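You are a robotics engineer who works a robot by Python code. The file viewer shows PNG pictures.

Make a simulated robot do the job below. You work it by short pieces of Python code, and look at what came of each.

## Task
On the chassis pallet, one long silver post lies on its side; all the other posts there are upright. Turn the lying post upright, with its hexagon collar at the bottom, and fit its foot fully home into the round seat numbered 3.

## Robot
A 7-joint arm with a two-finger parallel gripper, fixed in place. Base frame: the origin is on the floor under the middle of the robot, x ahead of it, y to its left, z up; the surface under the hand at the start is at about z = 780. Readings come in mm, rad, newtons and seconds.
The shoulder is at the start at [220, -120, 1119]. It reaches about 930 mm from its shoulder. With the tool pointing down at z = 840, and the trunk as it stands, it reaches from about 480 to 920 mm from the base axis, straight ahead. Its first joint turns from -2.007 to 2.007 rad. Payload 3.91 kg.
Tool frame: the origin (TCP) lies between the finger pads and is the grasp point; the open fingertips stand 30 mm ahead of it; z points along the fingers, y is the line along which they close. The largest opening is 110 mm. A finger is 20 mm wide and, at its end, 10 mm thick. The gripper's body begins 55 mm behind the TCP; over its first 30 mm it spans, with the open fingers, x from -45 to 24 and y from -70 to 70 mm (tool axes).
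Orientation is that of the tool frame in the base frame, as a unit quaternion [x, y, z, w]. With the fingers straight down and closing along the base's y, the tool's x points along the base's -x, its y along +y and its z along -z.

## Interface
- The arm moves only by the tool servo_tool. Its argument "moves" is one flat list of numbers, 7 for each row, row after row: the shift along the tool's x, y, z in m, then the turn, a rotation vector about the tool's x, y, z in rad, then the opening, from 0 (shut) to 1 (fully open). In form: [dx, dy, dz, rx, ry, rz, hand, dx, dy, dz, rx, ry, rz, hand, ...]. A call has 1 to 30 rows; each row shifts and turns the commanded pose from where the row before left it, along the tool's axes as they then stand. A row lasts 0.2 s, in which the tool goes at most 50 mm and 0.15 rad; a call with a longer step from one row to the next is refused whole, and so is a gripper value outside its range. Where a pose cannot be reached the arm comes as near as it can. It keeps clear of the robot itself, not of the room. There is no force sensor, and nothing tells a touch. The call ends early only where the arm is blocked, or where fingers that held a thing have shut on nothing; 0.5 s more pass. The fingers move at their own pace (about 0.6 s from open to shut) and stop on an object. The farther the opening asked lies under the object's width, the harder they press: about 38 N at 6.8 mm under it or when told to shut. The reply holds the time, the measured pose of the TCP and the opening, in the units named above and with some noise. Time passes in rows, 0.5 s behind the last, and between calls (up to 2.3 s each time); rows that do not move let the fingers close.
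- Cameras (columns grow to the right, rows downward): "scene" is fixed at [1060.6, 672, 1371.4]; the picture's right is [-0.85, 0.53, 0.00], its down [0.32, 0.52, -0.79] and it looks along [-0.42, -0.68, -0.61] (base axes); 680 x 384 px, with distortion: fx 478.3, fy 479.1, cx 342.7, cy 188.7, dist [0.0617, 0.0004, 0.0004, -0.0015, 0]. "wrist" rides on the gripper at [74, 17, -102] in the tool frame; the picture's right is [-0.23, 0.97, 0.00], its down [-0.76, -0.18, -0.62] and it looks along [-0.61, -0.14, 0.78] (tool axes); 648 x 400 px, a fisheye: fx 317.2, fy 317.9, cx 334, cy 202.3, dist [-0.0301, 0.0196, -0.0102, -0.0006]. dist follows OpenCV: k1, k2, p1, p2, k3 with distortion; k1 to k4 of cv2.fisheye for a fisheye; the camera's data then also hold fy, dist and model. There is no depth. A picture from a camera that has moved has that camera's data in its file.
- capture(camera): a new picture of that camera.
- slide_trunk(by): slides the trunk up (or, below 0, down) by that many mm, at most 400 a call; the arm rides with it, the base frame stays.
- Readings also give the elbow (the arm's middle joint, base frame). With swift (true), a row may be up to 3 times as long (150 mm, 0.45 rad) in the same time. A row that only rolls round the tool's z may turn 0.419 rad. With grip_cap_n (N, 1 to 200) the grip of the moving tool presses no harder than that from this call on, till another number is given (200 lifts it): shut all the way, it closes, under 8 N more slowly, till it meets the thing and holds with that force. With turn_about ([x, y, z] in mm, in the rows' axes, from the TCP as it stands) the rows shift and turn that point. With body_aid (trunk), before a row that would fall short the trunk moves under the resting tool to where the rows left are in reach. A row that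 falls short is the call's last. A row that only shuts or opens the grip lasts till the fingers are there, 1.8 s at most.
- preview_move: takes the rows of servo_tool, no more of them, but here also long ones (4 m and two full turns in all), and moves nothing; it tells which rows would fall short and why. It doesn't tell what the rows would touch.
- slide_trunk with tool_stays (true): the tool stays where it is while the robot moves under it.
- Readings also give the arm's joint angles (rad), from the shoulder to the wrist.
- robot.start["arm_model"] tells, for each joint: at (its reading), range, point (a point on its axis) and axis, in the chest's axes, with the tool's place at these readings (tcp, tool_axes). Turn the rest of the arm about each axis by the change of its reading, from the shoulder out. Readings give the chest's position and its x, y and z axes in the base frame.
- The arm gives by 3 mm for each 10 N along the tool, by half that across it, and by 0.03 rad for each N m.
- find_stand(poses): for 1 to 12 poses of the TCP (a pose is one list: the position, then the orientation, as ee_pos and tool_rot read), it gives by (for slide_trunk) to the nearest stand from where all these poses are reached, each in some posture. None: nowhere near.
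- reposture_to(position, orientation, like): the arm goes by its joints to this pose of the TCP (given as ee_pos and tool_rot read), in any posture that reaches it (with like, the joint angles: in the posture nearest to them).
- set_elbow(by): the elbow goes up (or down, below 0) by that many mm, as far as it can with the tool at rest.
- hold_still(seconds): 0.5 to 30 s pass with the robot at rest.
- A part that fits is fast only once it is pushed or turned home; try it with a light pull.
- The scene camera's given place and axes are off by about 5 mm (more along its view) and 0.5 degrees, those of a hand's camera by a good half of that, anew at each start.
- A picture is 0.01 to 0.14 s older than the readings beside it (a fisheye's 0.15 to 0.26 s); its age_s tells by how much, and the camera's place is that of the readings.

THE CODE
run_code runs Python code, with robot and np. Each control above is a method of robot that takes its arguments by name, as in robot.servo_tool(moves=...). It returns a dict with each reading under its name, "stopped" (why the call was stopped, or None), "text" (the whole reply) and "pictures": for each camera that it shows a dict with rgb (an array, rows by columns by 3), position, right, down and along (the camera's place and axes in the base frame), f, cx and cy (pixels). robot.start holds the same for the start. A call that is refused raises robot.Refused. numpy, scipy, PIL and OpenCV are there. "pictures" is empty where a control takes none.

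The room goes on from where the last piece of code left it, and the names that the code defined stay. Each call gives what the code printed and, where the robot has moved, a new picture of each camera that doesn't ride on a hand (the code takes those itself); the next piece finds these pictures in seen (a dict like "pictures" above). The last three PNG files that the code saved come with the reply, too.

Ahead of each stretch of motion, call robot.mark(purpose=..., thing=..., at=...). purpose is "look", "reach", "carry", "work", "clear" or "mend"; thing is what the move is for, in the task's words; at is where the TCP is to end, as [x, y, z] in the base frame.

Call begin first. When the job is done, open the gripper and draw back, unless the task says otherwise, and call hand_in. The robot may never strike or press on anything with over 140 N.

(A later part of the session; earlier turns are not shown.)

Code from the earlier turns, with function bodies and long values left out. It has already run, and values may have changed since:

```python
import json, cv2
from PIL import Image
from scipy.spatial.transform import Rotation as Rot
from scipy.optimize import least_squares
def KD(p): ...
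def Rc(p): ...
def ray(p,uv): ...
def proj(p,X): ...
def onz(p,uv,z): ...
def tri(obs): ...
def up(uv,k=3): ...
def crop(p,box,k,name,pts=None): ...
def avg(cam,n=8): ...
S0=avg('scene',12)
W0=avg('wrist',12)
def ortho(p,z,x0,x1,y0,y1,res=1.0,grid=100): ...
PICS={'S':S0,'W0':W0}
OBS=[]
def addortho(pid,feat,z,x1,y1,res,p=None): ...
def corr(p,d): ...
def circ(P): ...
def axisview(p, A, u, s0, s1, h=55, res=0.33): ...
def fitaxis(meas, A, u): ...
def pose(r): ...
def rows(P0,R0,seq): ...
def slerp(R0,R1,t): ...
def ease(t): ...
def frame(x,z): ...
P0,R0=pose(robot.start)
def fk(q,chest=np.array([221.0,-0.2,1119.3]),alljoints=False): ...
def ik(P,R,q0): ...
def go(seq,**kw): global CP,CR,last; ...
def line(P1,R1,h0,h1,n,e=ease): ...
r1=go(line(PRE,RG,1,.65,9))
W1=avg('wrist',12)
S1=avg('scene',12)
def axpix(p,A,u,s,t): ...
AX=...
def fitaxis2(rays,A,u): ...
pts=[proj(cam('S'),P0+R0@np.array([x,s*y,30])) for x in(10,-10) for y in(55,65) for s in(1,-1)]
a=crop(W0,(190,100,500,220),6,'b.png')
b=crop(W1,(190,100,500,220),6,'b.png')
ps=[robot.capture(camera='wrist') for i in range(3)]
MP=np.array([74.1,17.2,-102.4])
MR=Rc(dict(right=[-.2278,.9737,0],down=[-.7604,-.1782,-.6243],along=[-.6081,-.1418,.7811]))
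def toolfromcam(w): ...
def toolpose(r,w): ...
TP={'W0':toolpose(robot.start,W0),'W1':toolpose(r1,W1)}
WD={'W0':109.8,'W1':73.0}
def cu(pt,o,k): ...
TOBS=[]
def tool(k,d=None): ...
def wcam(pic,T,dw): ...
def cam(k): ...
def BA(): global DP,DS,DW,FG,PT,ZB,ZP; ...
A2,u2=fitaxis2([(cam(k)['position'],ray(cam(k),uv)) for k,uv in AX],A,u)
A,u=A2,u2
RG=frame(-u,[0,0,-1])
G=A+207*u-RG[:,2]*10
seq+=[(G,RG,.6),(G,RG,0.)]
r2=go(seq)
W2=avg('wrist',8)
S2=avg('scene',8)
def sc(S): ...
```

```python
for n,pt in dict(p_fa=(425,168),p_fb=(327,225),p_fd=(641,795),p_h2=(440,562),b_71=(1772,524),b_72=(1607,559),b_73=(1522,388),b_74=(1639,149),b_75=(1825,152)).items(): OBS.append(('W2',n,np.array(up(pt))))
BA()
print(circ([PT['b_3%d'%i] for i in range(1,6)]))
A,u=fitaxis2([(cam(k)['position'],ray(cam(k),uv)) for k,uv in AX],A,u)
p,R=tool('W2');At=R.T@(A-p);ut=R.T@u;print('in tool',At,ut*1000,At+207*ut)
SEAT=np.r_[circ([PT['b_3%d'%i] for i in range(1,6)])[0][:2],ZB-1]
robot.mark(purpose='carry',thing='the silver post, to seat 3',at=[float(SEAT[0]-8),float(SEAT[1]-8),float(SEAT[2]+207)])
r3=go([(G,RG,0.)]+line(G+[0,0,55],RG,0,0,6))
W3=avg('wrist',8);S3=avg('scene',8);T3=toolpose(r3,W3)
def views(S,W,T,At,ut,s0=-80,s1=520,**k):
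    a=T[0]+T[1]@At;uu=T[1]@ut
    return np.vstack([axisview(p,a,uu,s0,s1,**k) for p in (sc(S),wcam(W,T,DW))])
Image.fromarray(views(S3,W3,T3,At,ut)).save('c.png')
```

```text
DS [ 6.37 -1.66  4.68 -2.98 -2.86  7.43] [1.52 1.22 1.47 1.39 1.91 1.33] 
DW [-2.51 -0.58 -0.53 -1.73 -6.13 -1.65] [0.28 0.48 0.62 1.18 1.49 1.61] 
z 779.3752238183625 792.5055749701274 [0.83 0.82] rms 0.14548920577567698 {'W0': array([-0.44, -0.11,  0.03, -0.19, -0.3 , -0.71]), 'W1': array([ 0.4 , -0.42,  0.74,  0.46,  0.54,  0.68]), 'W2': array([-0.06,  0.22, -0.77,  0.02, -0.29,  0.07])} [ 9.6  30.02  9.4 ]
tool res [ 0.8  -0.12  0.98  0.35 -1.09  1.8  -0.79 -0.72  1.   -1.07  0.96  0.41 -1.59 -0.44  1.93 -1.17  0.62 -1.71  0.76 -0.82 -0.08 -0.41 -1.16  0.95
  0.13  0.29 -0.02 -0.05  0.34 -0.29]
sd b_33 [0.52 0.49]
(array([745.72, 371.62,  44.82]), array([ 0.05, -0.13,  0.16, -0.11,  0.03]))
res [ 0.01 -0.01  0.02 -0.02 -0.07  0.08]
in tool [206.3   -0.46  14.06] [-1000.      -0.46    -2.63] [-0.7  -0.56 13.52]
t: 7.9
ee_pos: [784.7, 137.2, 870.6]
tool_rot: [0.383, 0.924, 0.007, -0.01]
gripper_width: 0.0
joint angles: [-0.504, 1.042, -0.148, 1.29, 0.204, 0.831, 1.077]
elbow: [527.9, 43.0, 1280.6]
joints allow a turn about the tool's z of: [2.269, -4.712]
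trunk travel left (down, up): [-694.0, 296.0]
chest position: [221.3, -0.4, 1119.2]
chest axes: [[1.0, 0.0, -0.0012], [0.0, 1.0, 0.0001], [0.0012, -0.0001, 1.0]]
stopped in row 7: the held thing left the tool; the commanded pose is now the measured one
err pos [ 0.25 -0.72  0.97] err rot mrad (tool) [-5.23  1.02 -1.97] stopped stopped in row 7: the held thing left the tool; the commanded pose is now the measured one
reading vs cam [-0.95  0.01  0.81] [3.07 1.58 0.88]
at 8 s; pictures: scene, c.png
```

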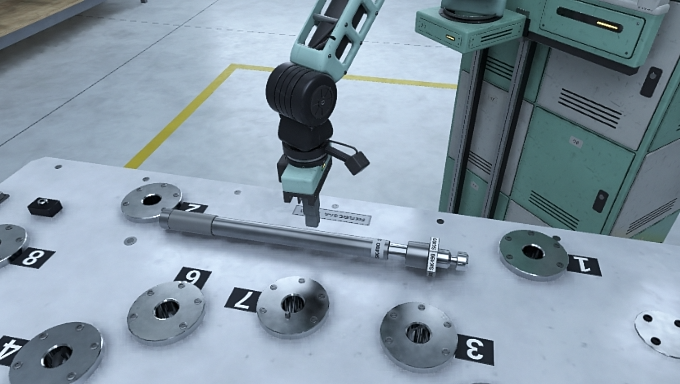

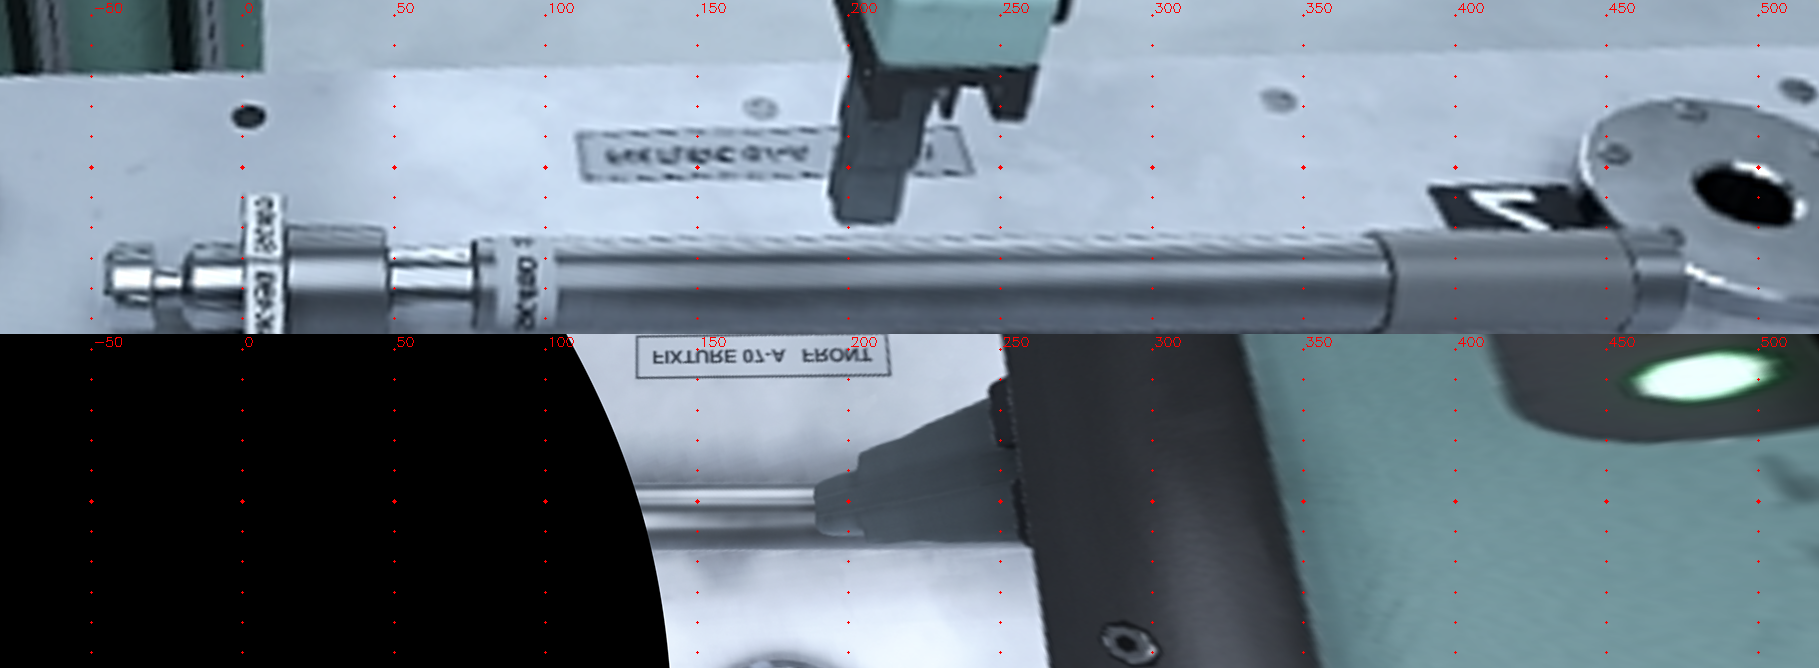

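```python
CP,CR=T3[0].copy(),T3[1].copy()
Image.fromarray(np.vstack([axisview(p,A,u,-80,520,h=45) for p in (sc(S1),sc(S2),sc(S3),wcam(W3,T3,DW))])).save('c.png')
def shift(a,b,box):
    ga=cv2.cvtColor(a['rgb'],cv2.COLOR_RGB2GRAY).astype(np.float32);gb=cv2.cvtColor(b['rgb'],cv2.COLOR_RGB2GRAY).astype(np.float32)
    x0,y0,x1,y1=box;M=np.array([[1,0,x0],[0,1,y0]],np.float32)
    cc,M=cv2.findTransformECC(ga[y0:y1,x0:x1].copy(),gb,M,cv2.MOTION_TRANSLATION,(3,100,1e-5),None,1);return round(cc,3),M[:,2]-[x0,y0]
for nm,box in dict(foot=(400,235,472,278),top=(157,205,220,238),lab3=(455,332,497,368)).items(): print(nm,shift(S1,S2,box),shift(S2,S3,box))
a=crop(W2,(240,90,460,270),6,'a.png');crop(W3,(0,0,648,400),3,'b.png');
print([m for m in dir(robot) if not m.startswith('_')])
```

```text
foot (0.999, array([ 0.01, -0.  ])) (0.974, array([-0.36,  0.02]))
top (0.999, array([-0.01, -0.02])) (0.976, array([ 0.25, -0.26]))
lab3 (1.0, array([0., 0.])) (1.0, array([-0.,  0.]))
['Refused', 'start']
at 8 s; pictures: c.png, a.png, b.png
```

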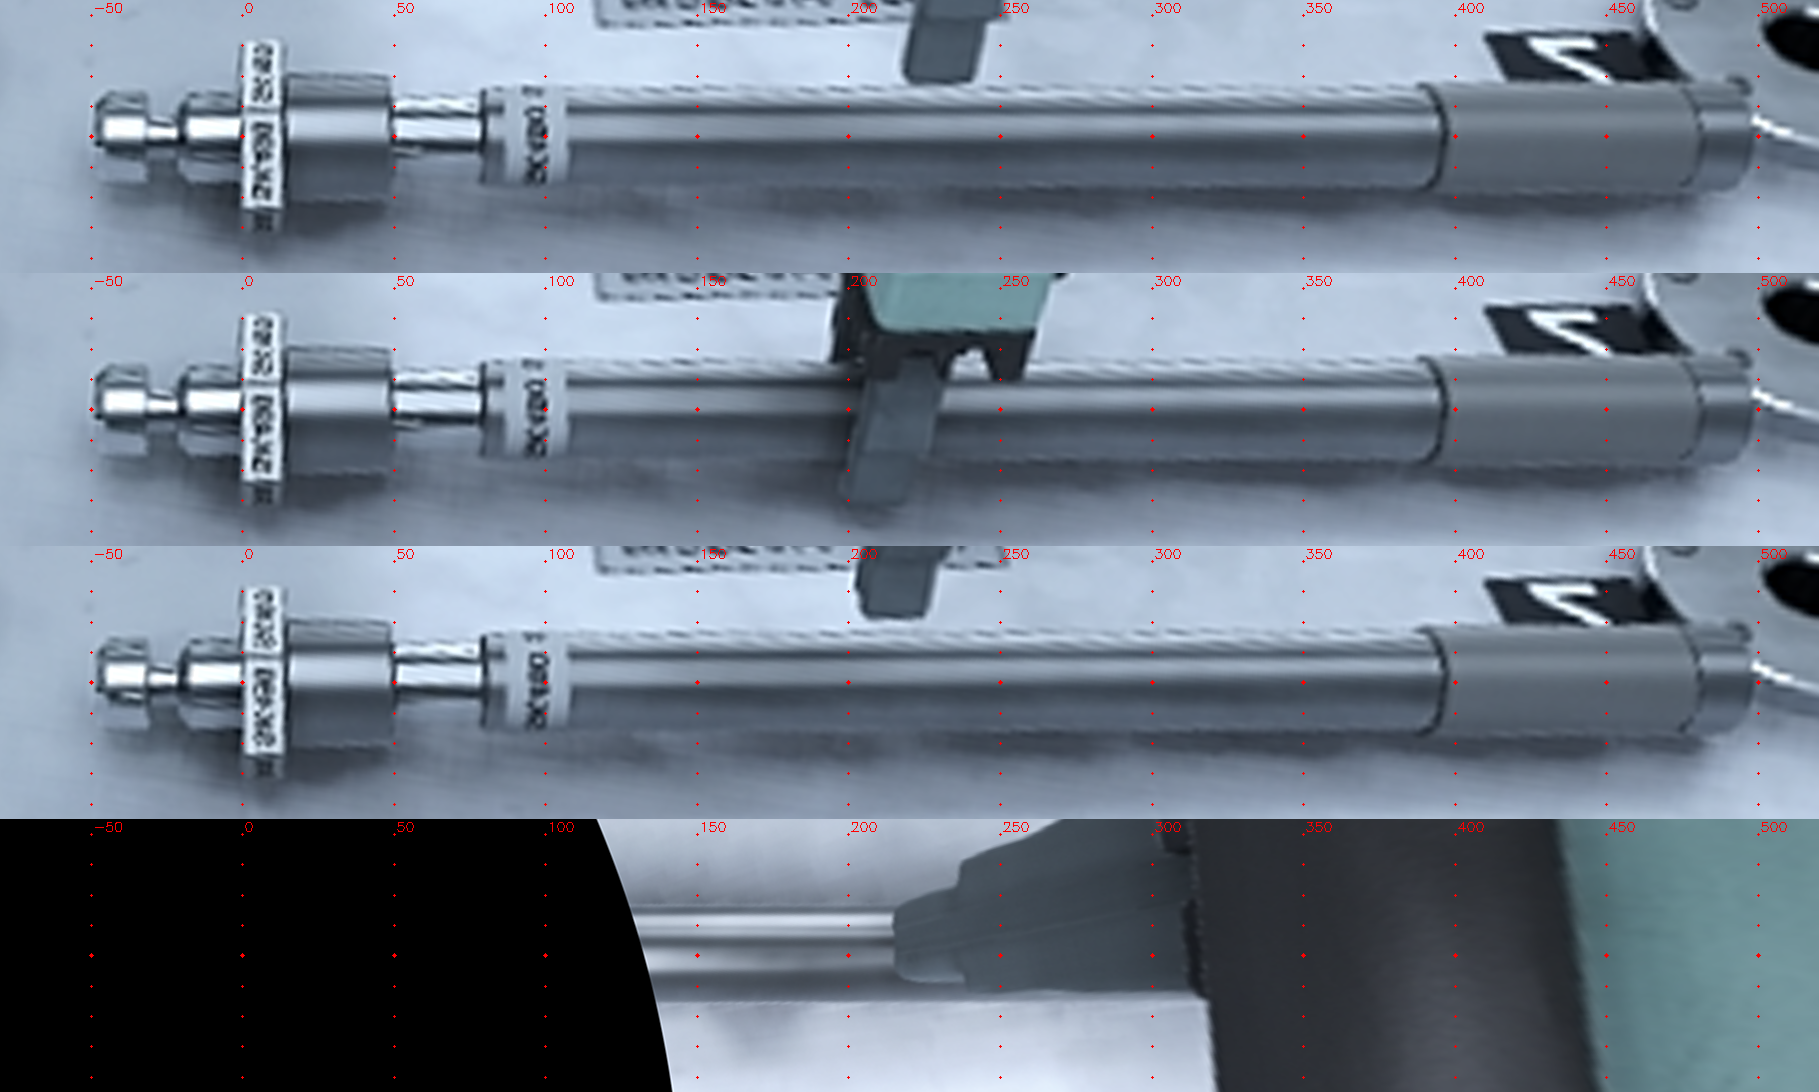

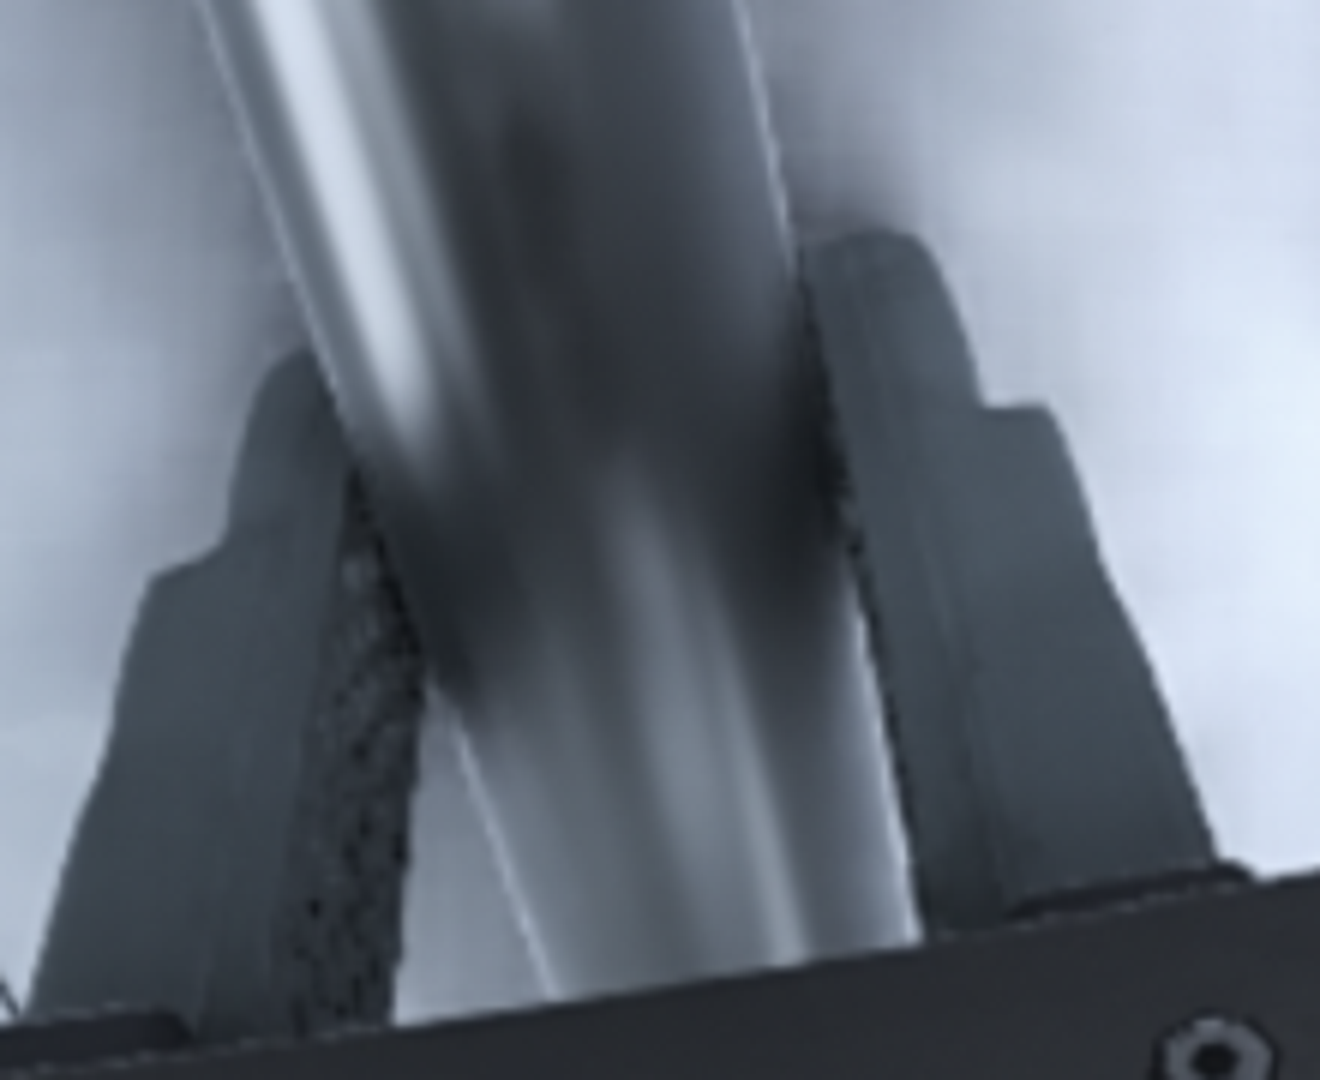

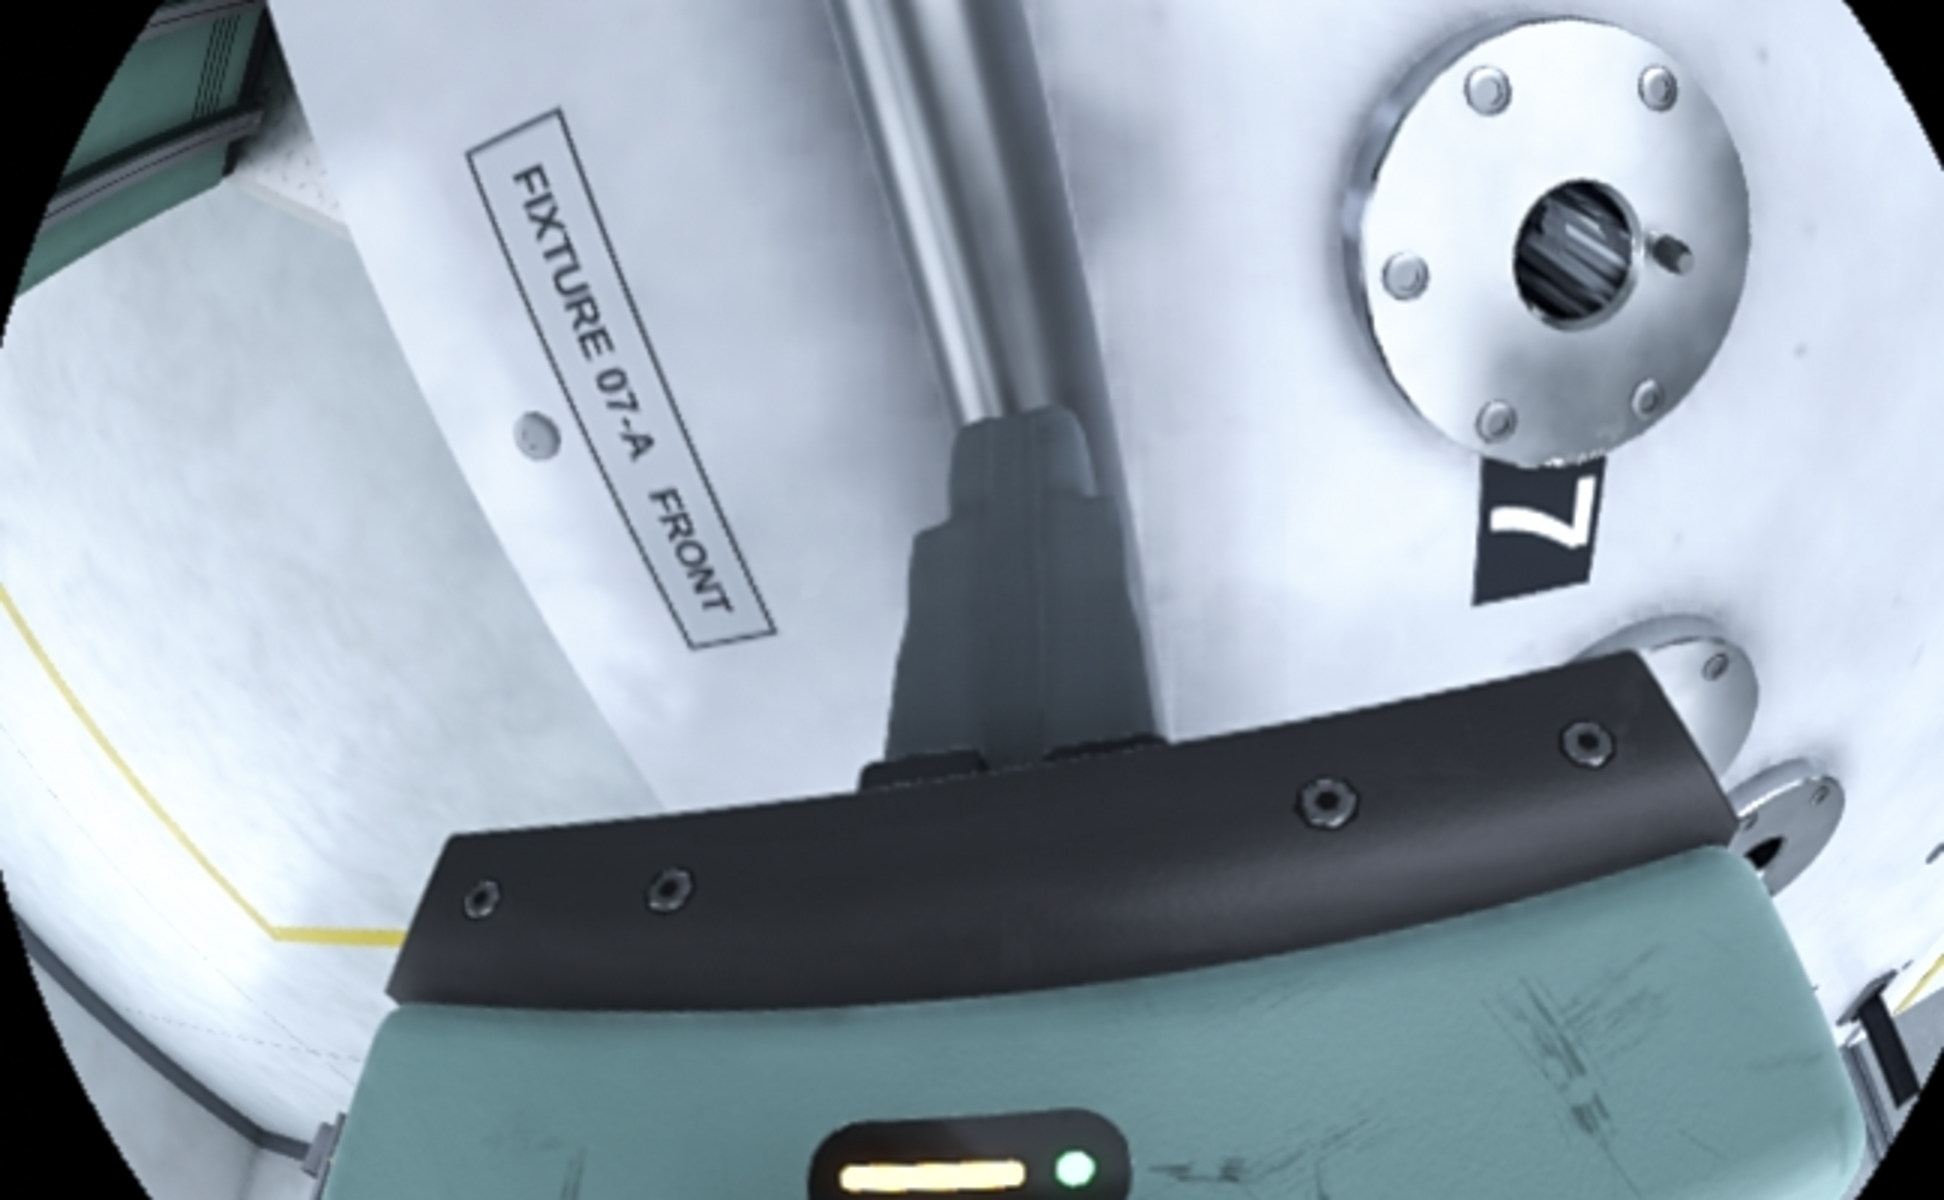

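```python
S3b=avg('scene',8)
for nm,box in dict(foot=(400,235,472,278),top=(157,205,220,238)).items(): print(nm,shift(S2,S3b,box))
CP,CR=pose(r3)
RG=frame(-u,[0,0,-1]);G=A+210*u-RG[:,2]*8;print(G)
robot.mark(purpose='mend',thing='the lying silver post, which slipped from the fingers',at=[float(x) for x in G])
seq=[(CP,CR,.55)]+line(G,RG,.55,.55,5)+[(G,RG,.55),(G,RG,0.),(G,RG,0.),(G,RG,0.)]
r4=go(seq,grip_cap_n=200)
W4=avg('wrist',8);S4=avg('scene',8);T4=toolpose(r4,W4)
if r4['stopped'] is None and 27<r4['gripper_width']<35:
    robot.mark(purpose='mend',thing='the silver post, eased off the pallet in the new grip',at=[float(x) for x in G+[0,0,10]])
    r5=go(line(G+[0,0,10],RG,0,0,4))
    W5=avg('wrist',8);S5=avg('scene',8);T5=toolpose(r5,W5)
    for nm,box in dict(foot=(400,235,472,278),top=(157,205,220,238)).items(): print(nm,shift(S3b,S4,box),shift(S4,S5,box))
    Image.fromarray(np.vstack([axisview(p,A,u,-80,520,h=45) for p in (sc(S4),sc(S5),wcam(W4,T4,DW),wcam(W5,T4,DW))])).save('c.png')
```

```text
foot (0.974, array([-0.37,  0.02]))
top (0.976, array([ 0.25, -0.26]))
[786.41 135.74 811.49]
t: 11.1
ee_pos: [785.8, 136.4, 810.7]
tool_rot: [0.384, 0.923, 0.005, -0.011]
gripper_width: 32.5
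joint angles: [-0.494, 1.155, -0.136, 1.244, 0.215, 0.764, 1.068]
elbow: [544.4, 48.9, 1236.5]
joints allow a turn about the tool's z of: [2.269, -4.712]
trunk travel left (down, up): [-694.0, 296.0]
chest position: [221.5, -0.5, 1119.2]
chest axes: [[1.0, 0.0, -0.0013], [0.0, 1.0, 0.0001], [0.0013, -0.0001, 1.0]]
err pos [-0.61  0.66 -0.79] err rot mrad (tool) [-0.79  1.2   0.3 ] stopped None
reading vs cam [-0.53 -0.49  0.63] [ 2.58  3.39 -2.68]
t: 12.2
ee_pos: [784.9, 135.7, 815.5]
tool_rot: [0.383, 0.924, 0.005, -0.012]
gripper_width: 32.7
joint angles: [-0.496, 1.145, -0.138, 1.255, 0.213, 0.764, 1.068]
elbow: [540.8, 46.4, 1240.7]
joints allow a turn about the tool's z of: [2.269, -4.712]
trunk travel left (down, up): [-694.0, 296.0]
chest position: [222.6, 0.4, 1117.4]
chest axes: [[1.0, 0.0, -0.0019], [0.0, 1.0, -0.0001], [0.0019, 0.0001, 1.0]]
err pos [-1.51 -0.04 -5.99] err rot mrad (tool) [ 0.01  3.03 -2.3 ] stopped None
reading vs cam [ 0.19  0.61 -0.79] [ 1.19  0.25 -1.31]
foot (0.998, array([-0.01,  0.02])) (0.96, array([ 0.6 , -1.48]))
top (0.999, array([-0.  ,  0.01])) (0.906, array([ 0.48, -0.56]))
at 12 s; pictures: scene, c.png
```

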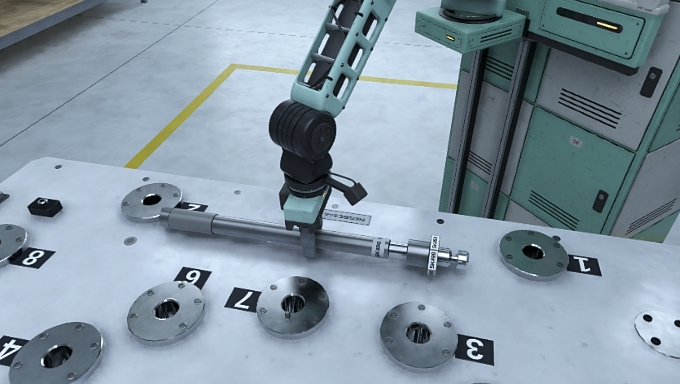

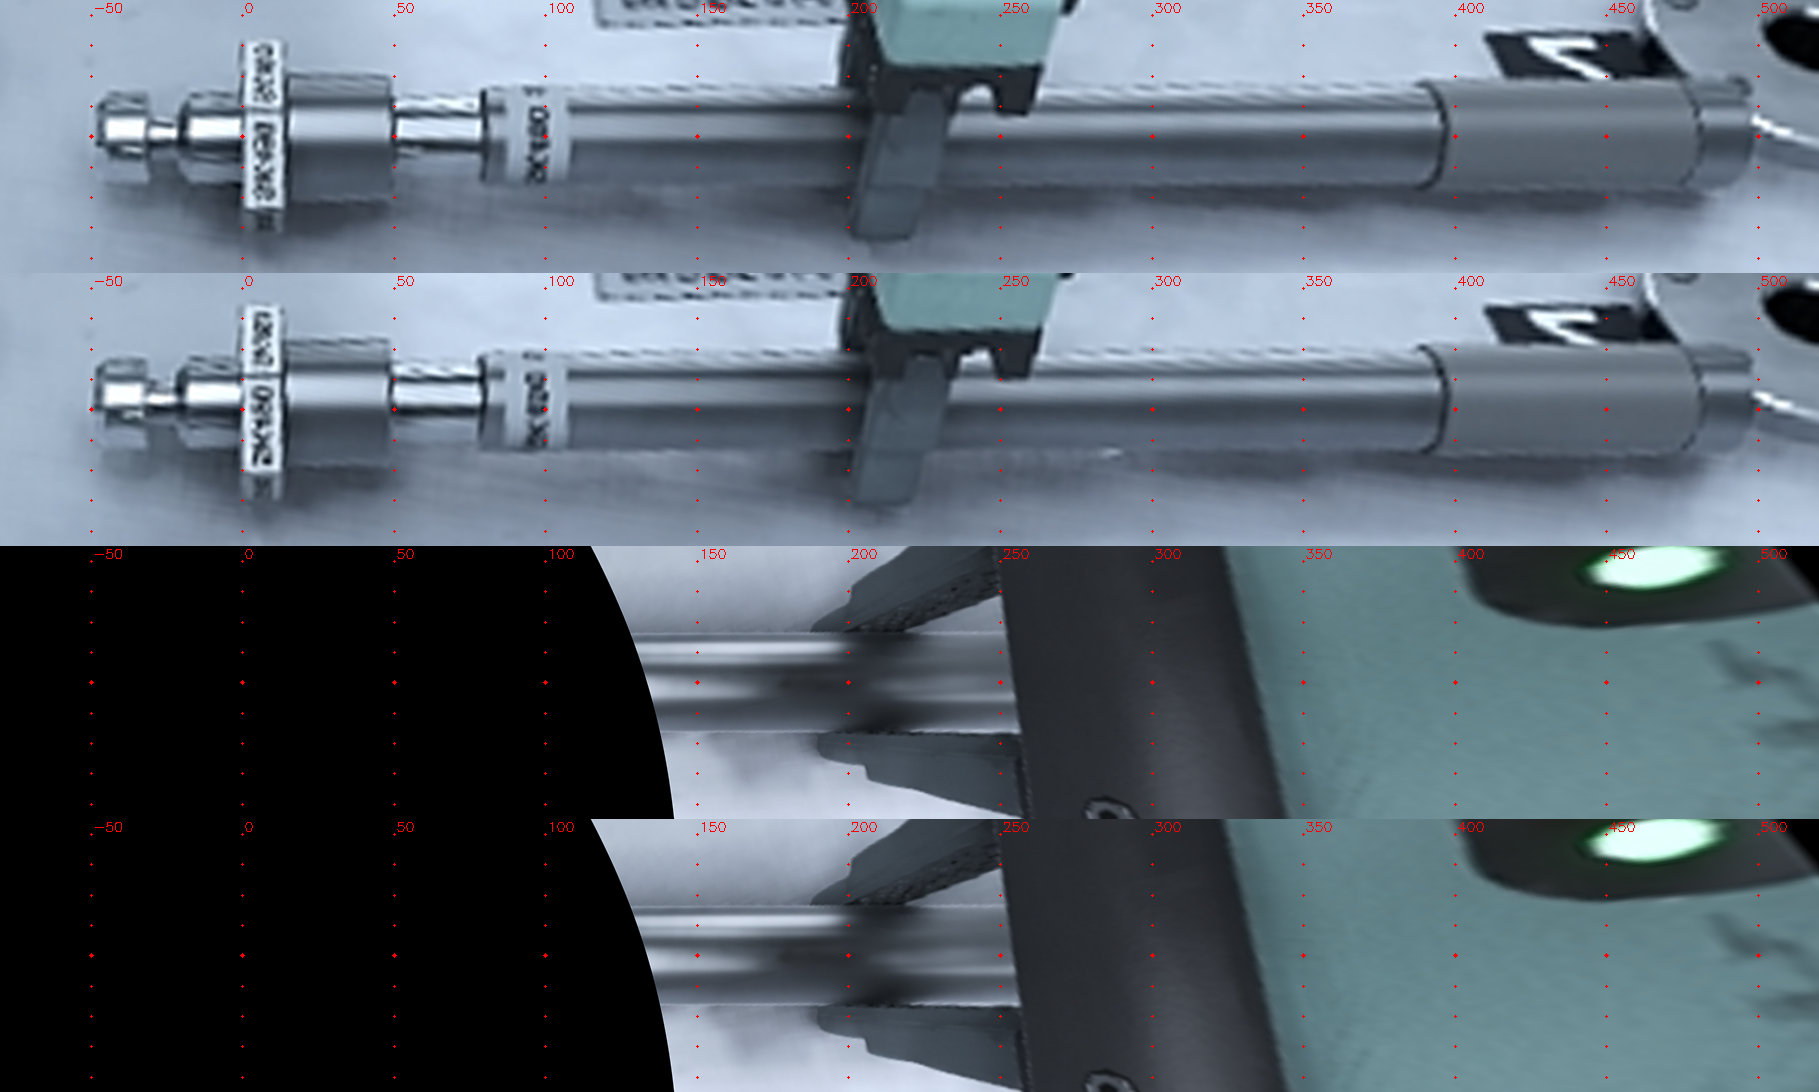

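```python
from scipy.ndimage import map_coordinates,gaussian_filter1d
TI=(np.zeros(3),np.eye(3))
def prof(W,x0,x1,z=8.):
    p=wcam(W,TI,DW);a=np.array([0,0,z]);uu=np.array([-1.,0,0]);v=np.cross(uu,a-p['position']);v/=np.linalg.norm(v)
    t=np.arange(-22,22,.05);s=-np.linspace(x0,x1,60);S,T=np.meshgrid(s,t)
    uv=proj(p,a+S.reshape(-1,1)*uu+T.reshape(-1,1)*v);g=W['rgb'].astype(float).mean(2)
    return t,map_coordinates(g,[uv[:,1],uv[:,0]],order=3).reshape(S.shape).mean(1)
def edges(W,z=8.):
    o=[]
    for x0,x1 in((50,70),(25,45),(-42,-25)):
        t,g=prof(W,x0,x1,z);d=-gaussian_filter1d(g,6,order=2);e=[]
        for c in(-16.3,16.3):
            m=np.where(abs(t-c)<1.2)[0];e.append(t[m[np.argmax(d[m])]])
        o.append([e[0],e[1],e[1]-e[0]])
    return np.array(o).ravel()
r6=robot.hold_still(seconds=1.0);print(r6['text'])
W6=avg('wrist',8);S6=avg('scene',8);T6=toolpose(r6,W6)
for n,W in (('W2',W2),('W4',W4),('W5',W5),('W6',W6)): print(n,edges(W))
for nm,box in dict(foot=(400,235,472,278),top=(157,205,220,238),hand=(283,160,335,225)).items(): print(nm,shift(S4,S5,box),shift(S5,S6,box))
Image.fromarray(np.vstack([axisview(p,A,u,-80,520,h=45) for p in (sc(S4),sc(S5),sc(S6))])).save('c.png')
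```

```text
t: 13.2
ee_pos: [785.9, 135.3, 816.3]
tool_rot: [0.382, 0.924, 0.004, -0.014]
gripper_width: 32.7
joint angles: [-0.492, 1.147, -0.136, 1.25, 0.215, 0.771, 1.066]
elbow: [542.9, 43.6, 1242.5]
trunk travel left (down, up): [-694.0, 296.0]
chest position: [222.7, 0.4, 1117.5]
chest axes: [[1.0, 0.0, -0.0019], [0.0, 1.0, -0.0001], [0.0019, 0.0001, 1.0]]
reading vs cam [ 0.09  0.82 -1.23] [-2.73 -0.87  2.01]
W2 [-15.15  16.2   31.35 -15.15  16.2   31.35 -15.15  16.3   31.45]
W4 [-15.85  16.6   32.45 -16.    16.45  32.45 -16.35  16.25  32.6 ]
W5 [-15.85  16.6   32.45 -16.    16.45  32.45 -16.35  16.25  32.6 ]
W6 [-15.85  16.65  32.5  -16.    16.45  32.45 -16.35  16.25  32.6 ]
foot (0.96, array([ 0.6 , -1.48])) (0.954, array([-0.42, -0.41]))
top (0.906, array([ 0.48, -0.56])) (0.985, array([-0.28,  0.24]))
hand (0.98, array([ 0.39, -1.64])) (0.993, array([-0.65, -0.  ]))
at 13 s; pictures: scene, c.png
```

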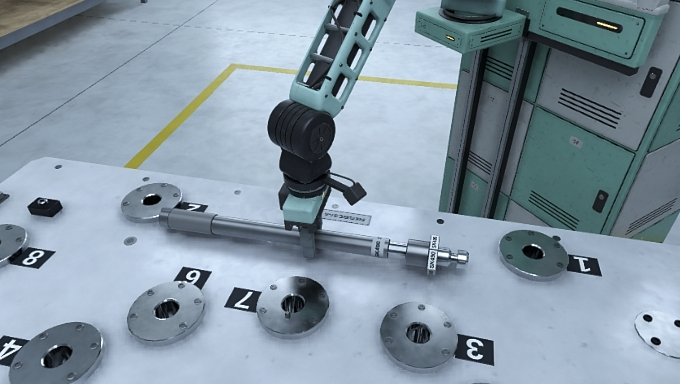

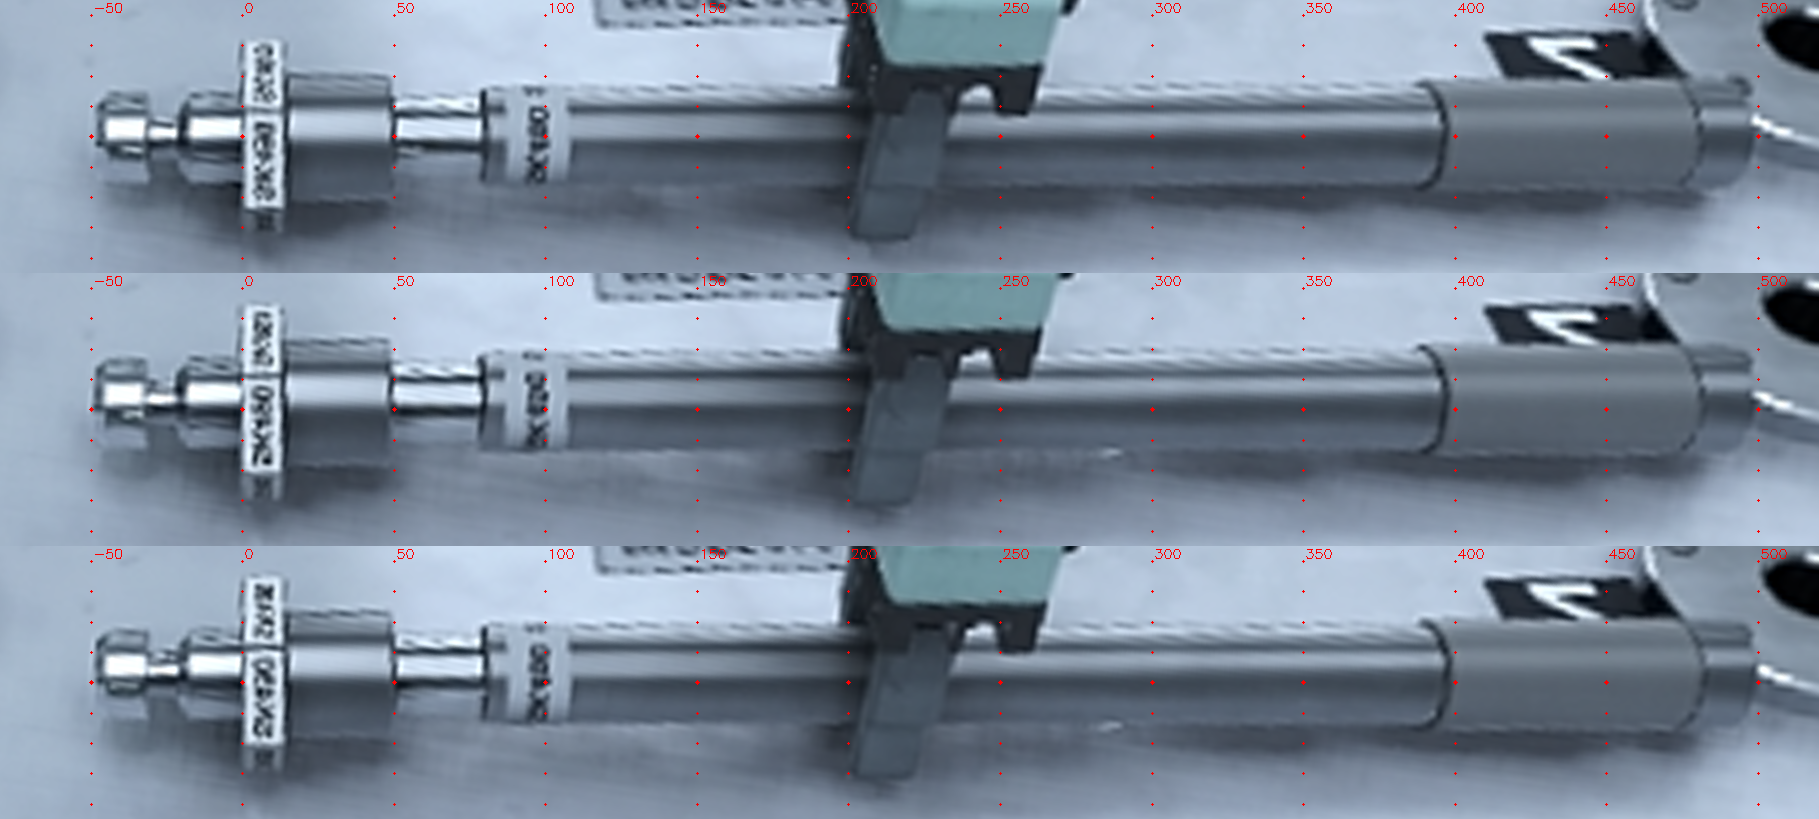

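```python
p4=(T4[0]+G)/2;R4=slerp(T4[1],RG,.5)
At=R4.T@(A+.3*u-p4);ut=R4.T@u;print('in tool',At,ut*1000,At+210*ut)
robot.mark(purpose='carry',thing='the silver post, to seat 3',at=[float(SEAT[0]-6),float(SEAT[1]-6),float(SEAT[2]+210)])
r7=go(line(G+[0,0,48],RG,0,0,6))
W7=avg('wrist',8);S7=avg('scene',8);T7=toolpose(r7,W7)
print(edges(W6));print(edges(W7))
Image.fromarray(views(S7,W7,T7,At,ut)).save('c.png')
```

```text
in tool [209.23   0.33   8.12] [-1000.      -0.79    -1.79] [-0.77  0.17  7.75]
t: 14.9
ee_pos: [785.5, 136.8, 858.8]
tool_rot: [0.384, 0.923, 0.004, -0.012]
gripper_width: 32.7
joint angles: [-0.501, 1.063, -0.147, 1.281, 0.206, 0.822, 1.073]
elbow: [529.3, 41.9, 1272.9]
joints allow a turn about the tool's z of: [2.269, -4.712]
trunk travel left (down, up): [-694.0, 296.0]
chest position: [222.6, 0.4, 1117.5]
chest axes: [[1.0, 0.0, -0.0019], [0.0, 1.0, -0.0001], [0.0019, 0.0001, 1.0]]
err pos [-0.91  1.06 -0.69] err rot mrad (tool) [1.83 2.28 0.33] stopped None
reading vs cam [-0.72 -0.3   1.5 ] [ 1.   2.9 -3.1]
[-15.85  16.65  32.5  -16.    16.45  32.45 -16.35  16.25  32.6 ]
[-16.2   17.    33.2  -16.45  16.9   33.35 -16.6   16.45  33.05]
at 15 s; pictures: scene, c.png
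```

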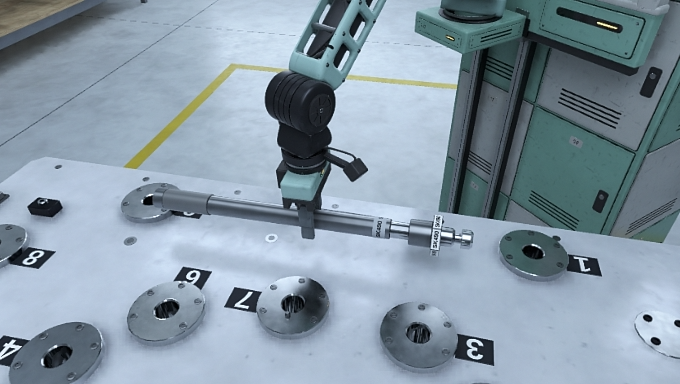

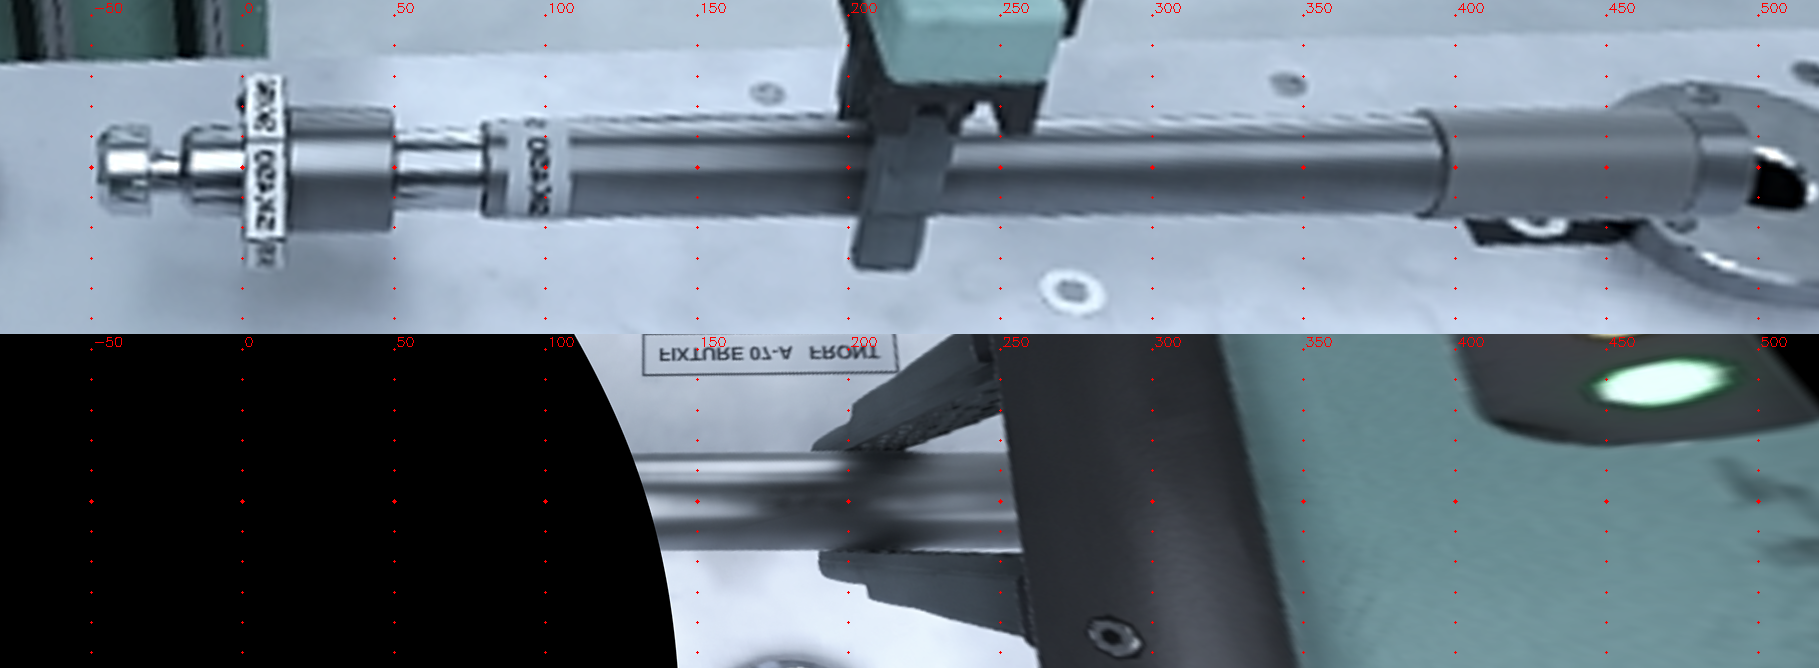

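```python
a=[crop(W,(270,120,400,265),7,'a.png') for W in (W6,W7)];Image.fromarray(np.hstack(a)).save('a.png')
img=np.full((900,1760,3),255,np.uint8)
for j,(x0,x1) in enumerate(((50,70),(-8,8),(-42,-25))):
    for W,c in((W2,(0,160,0)),(W6,(0,0,255)),(W7,(255,0,0))):
        t,g=prof(W,x0,x1);cv2.polylines(img,[np.c_[(t+22)*40,j*300+290-g].astype(np.int32)],False,c,1)
for t in(-17,-16,-15,15,16,17): cv2.line(img,((t+22)*40,0),((t+22)*40,900),(180,180,180),1)
Image.fromarray(img).save('b.png')
TIPt=At-48*ut
az=np.radians(48)
Rp=frame(-ut,[0,0,1.])   # post frame in the tool frame
RI=frame([0,0,-1],[np.cos(az),np.sin(az),0])@Rp.T
tip0=CP+CR@TIPt;tip1=SEAT+[0,0,25]
def ease2(t,a=.28):
    v=1/(1-a)
    f=lambda t: v*(t/2-a/(2*np.pi)*np.sin(np.pi*t/a))
    return f(t) if t<a else 1-f(1-t) if t>1-a else v*(t-a/2)
N=28;seq=[];q=np.array(r7['joint angles'])
for t in np.arange(1,N+1)/N:
    e=ease2(t);R=slerp(CR,RI,e);tip=tip0+(tip1-tip0)*e+np.array([0,0,14*np.sin(np.pi*e**1.5)]);seq.append((tip-R@TIPt,R,0.))
    q=ik(seq[-1][0],R,q);print(seq[-1][0].round(),tip.round(),(seq[-1][0]+R@(At+492*ut)).round(),q)
m=np.array(rows(CP,CR,seq)).reshape(-1,7);print(np.linalg.norm(m[:,:3],axis=1).max(),np.linalg.norm(m[:,3:6],axis=1).max())
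print(robot.preview_move(moves=rows(CP,CR,seq))['text'])
```

```text
[787. 136. 860.] [605. 319. 857.] [986. -64. 846.] [-0.5   1.07 -0.15  1.27  0.21  0.82  1.07]
[788. 137. 861.] [606. 319. 857.] [989. -62. 849.] [-0.5   1.07 -0.15  1.27  0.2   0.82  1.07]
[792. 140. 864.] [608. 319. 857.] [996. -56. 856.] [-0.51  1.07 -0.15  1.26  0.2   0.81  1.07]
[799. 146. 870.] [610. 320. 856.] [1008.  -45.  869.] [-0.52  1.06 -0.15  1.25  0.19  0.79  1.06]
[809. 155. 879.] [615. 322. 855.] [1025.  -28.  889.] [-0.53  1.06 -0.16  1.24  0.17  0.76  1.05]
[820. 167. 892.] [620. 324. 854.] [1043.   -5.  917.] [-0.55  1.04 -0.17  1.23  0.15  0.72  1.03]
[832. 181. 907.] [627. 327. 854.] [1062.   21.  950.] [-0.58  1.03 -0.18  1.22  0.12  0.66  1.01]
[842. 196. 924.] [634. 329. 853.] [1077.   51.  986.] [-0.6   1.01 -0.19  1.23  0.1   0.6   0.99]
[850. 211. 941.] [641. 332. 852.] [1087.   80. 1023.] [-0.63  0.99 -0.2   1.23  0.07  0.53  0.97]
[856. 226. 958.] [648. 335. 852.] [1092.  110. 1061.] [-0.66  0.97 -0.21  1.25  0.04  0.45  0.95]
[859. 242. 975.] [655. 337. 851.] [1092.  139. 1098.] [-0.69  0.95 -0.23  1.27  0.01  0.37  0.93]
[860. 256. 992.] [662. 340. 851.] [1088.  168. 1135.] [-0.72  0.93 -0.25  1.3  -0.02  0.29  0.91]
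[ 859.  271. 1008.] [668. 342. 850.] [1078.  196. 1170.] [-0.76  0.9  -0.28  1.33 -0.04  0.2   0.9 ]
[ 855.  284. 1023.] [675. 345. 849.] [1064.  222. 1203.] [-0.8   0.89 -0.31  1.37 -0.07  0.1   0.89]
[ 850.  297. 1037.] [682. 348. 848.] [1046.  247. 1234.] [-0.84  0.87 -0.35  1.41 -0.08  0.    0.87]
[ 843.  309. 1049.] [689. 350. 847.] [1024.  270. 1263.] [-0.89  0.86 -0.39  1.46 -0.09 -0.1   0.85]
[ 834.  320. 1060.] [696. 353. 845.] [ 998.  292. 1288.] [-0.94  0.85 -0.44  1.5  -0.09 -0.21  0.82]
[ 824.  331. 1068.] [703. 356. 842.] [ 969.  311. 1310.] [-0.99  0.85 -0.48  1.55 -0.08 -0.33  0.78]
[ 812.  340. 1075.] [710. 358. 839.] [ 937.  328. 1328.] [-1.03  0.85 -0.51  1.59 -0.08 -0.45  0.74]
[ 799.  347. 1079.] [717. 361. 836.] [ 902.  342. 1343.] [-1.06  0.86 -0.54  1.64 -0.07 -0.57  0.69]
[ 786.  354. 1081.] [724. 363. 832.] [ 866.  353. 1353.] [-1.09  0.87 -0.56  1.68 -0.07 -0.7   0.65]
[ 773.  359. 1081.] [731. 366. 827.] [ 831.  362. 1358.] [-1.11  0.88 -0.57  1.72 -0.07 -0.81  0.6 ]
[ 761.  362. 1080.] [736. 368. 824.] [ 800.  367. 1360.] [-1.13  0.9  -0.58  1.75 -0.07 -0.92  0.57]
[ 752.  364. 1078.] [740. 370. 820.] [ 776.  370. 1359.] [-1.14  0.91 -0.59  1.77 -0.07 -1.    0.54]
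[ 746.  365. 1076.] [743. 371. 818.] [ 759.  371. 1358.] [-1.14  0.93 -0.6   1.78 -0.07 -1.05  0.52]
[ 742.  366. 1074.] [745. 371. 817.] [ 750.  371. 1357.] [-1.15  0.93 -0.6   1.79 -0.08 -1.08  0.51]
[ 741.  366. 1074.] [746. 372. 817.] [ 746.  372. 1357.] [-1.15  0.94 -0.6   1.79 -0.08 -1.1   0.51]
[ 741.  366. 1074.] [746. 372. 817.] [ 746.  372. 1357.] [-1.15  0.94 -0.6   1.79 -0.08 -1.1   0.51]
0.024752322470315828 0.10609192122008372
every row is in reach
at 15 s; pictures: scene, a.png, b.png
```

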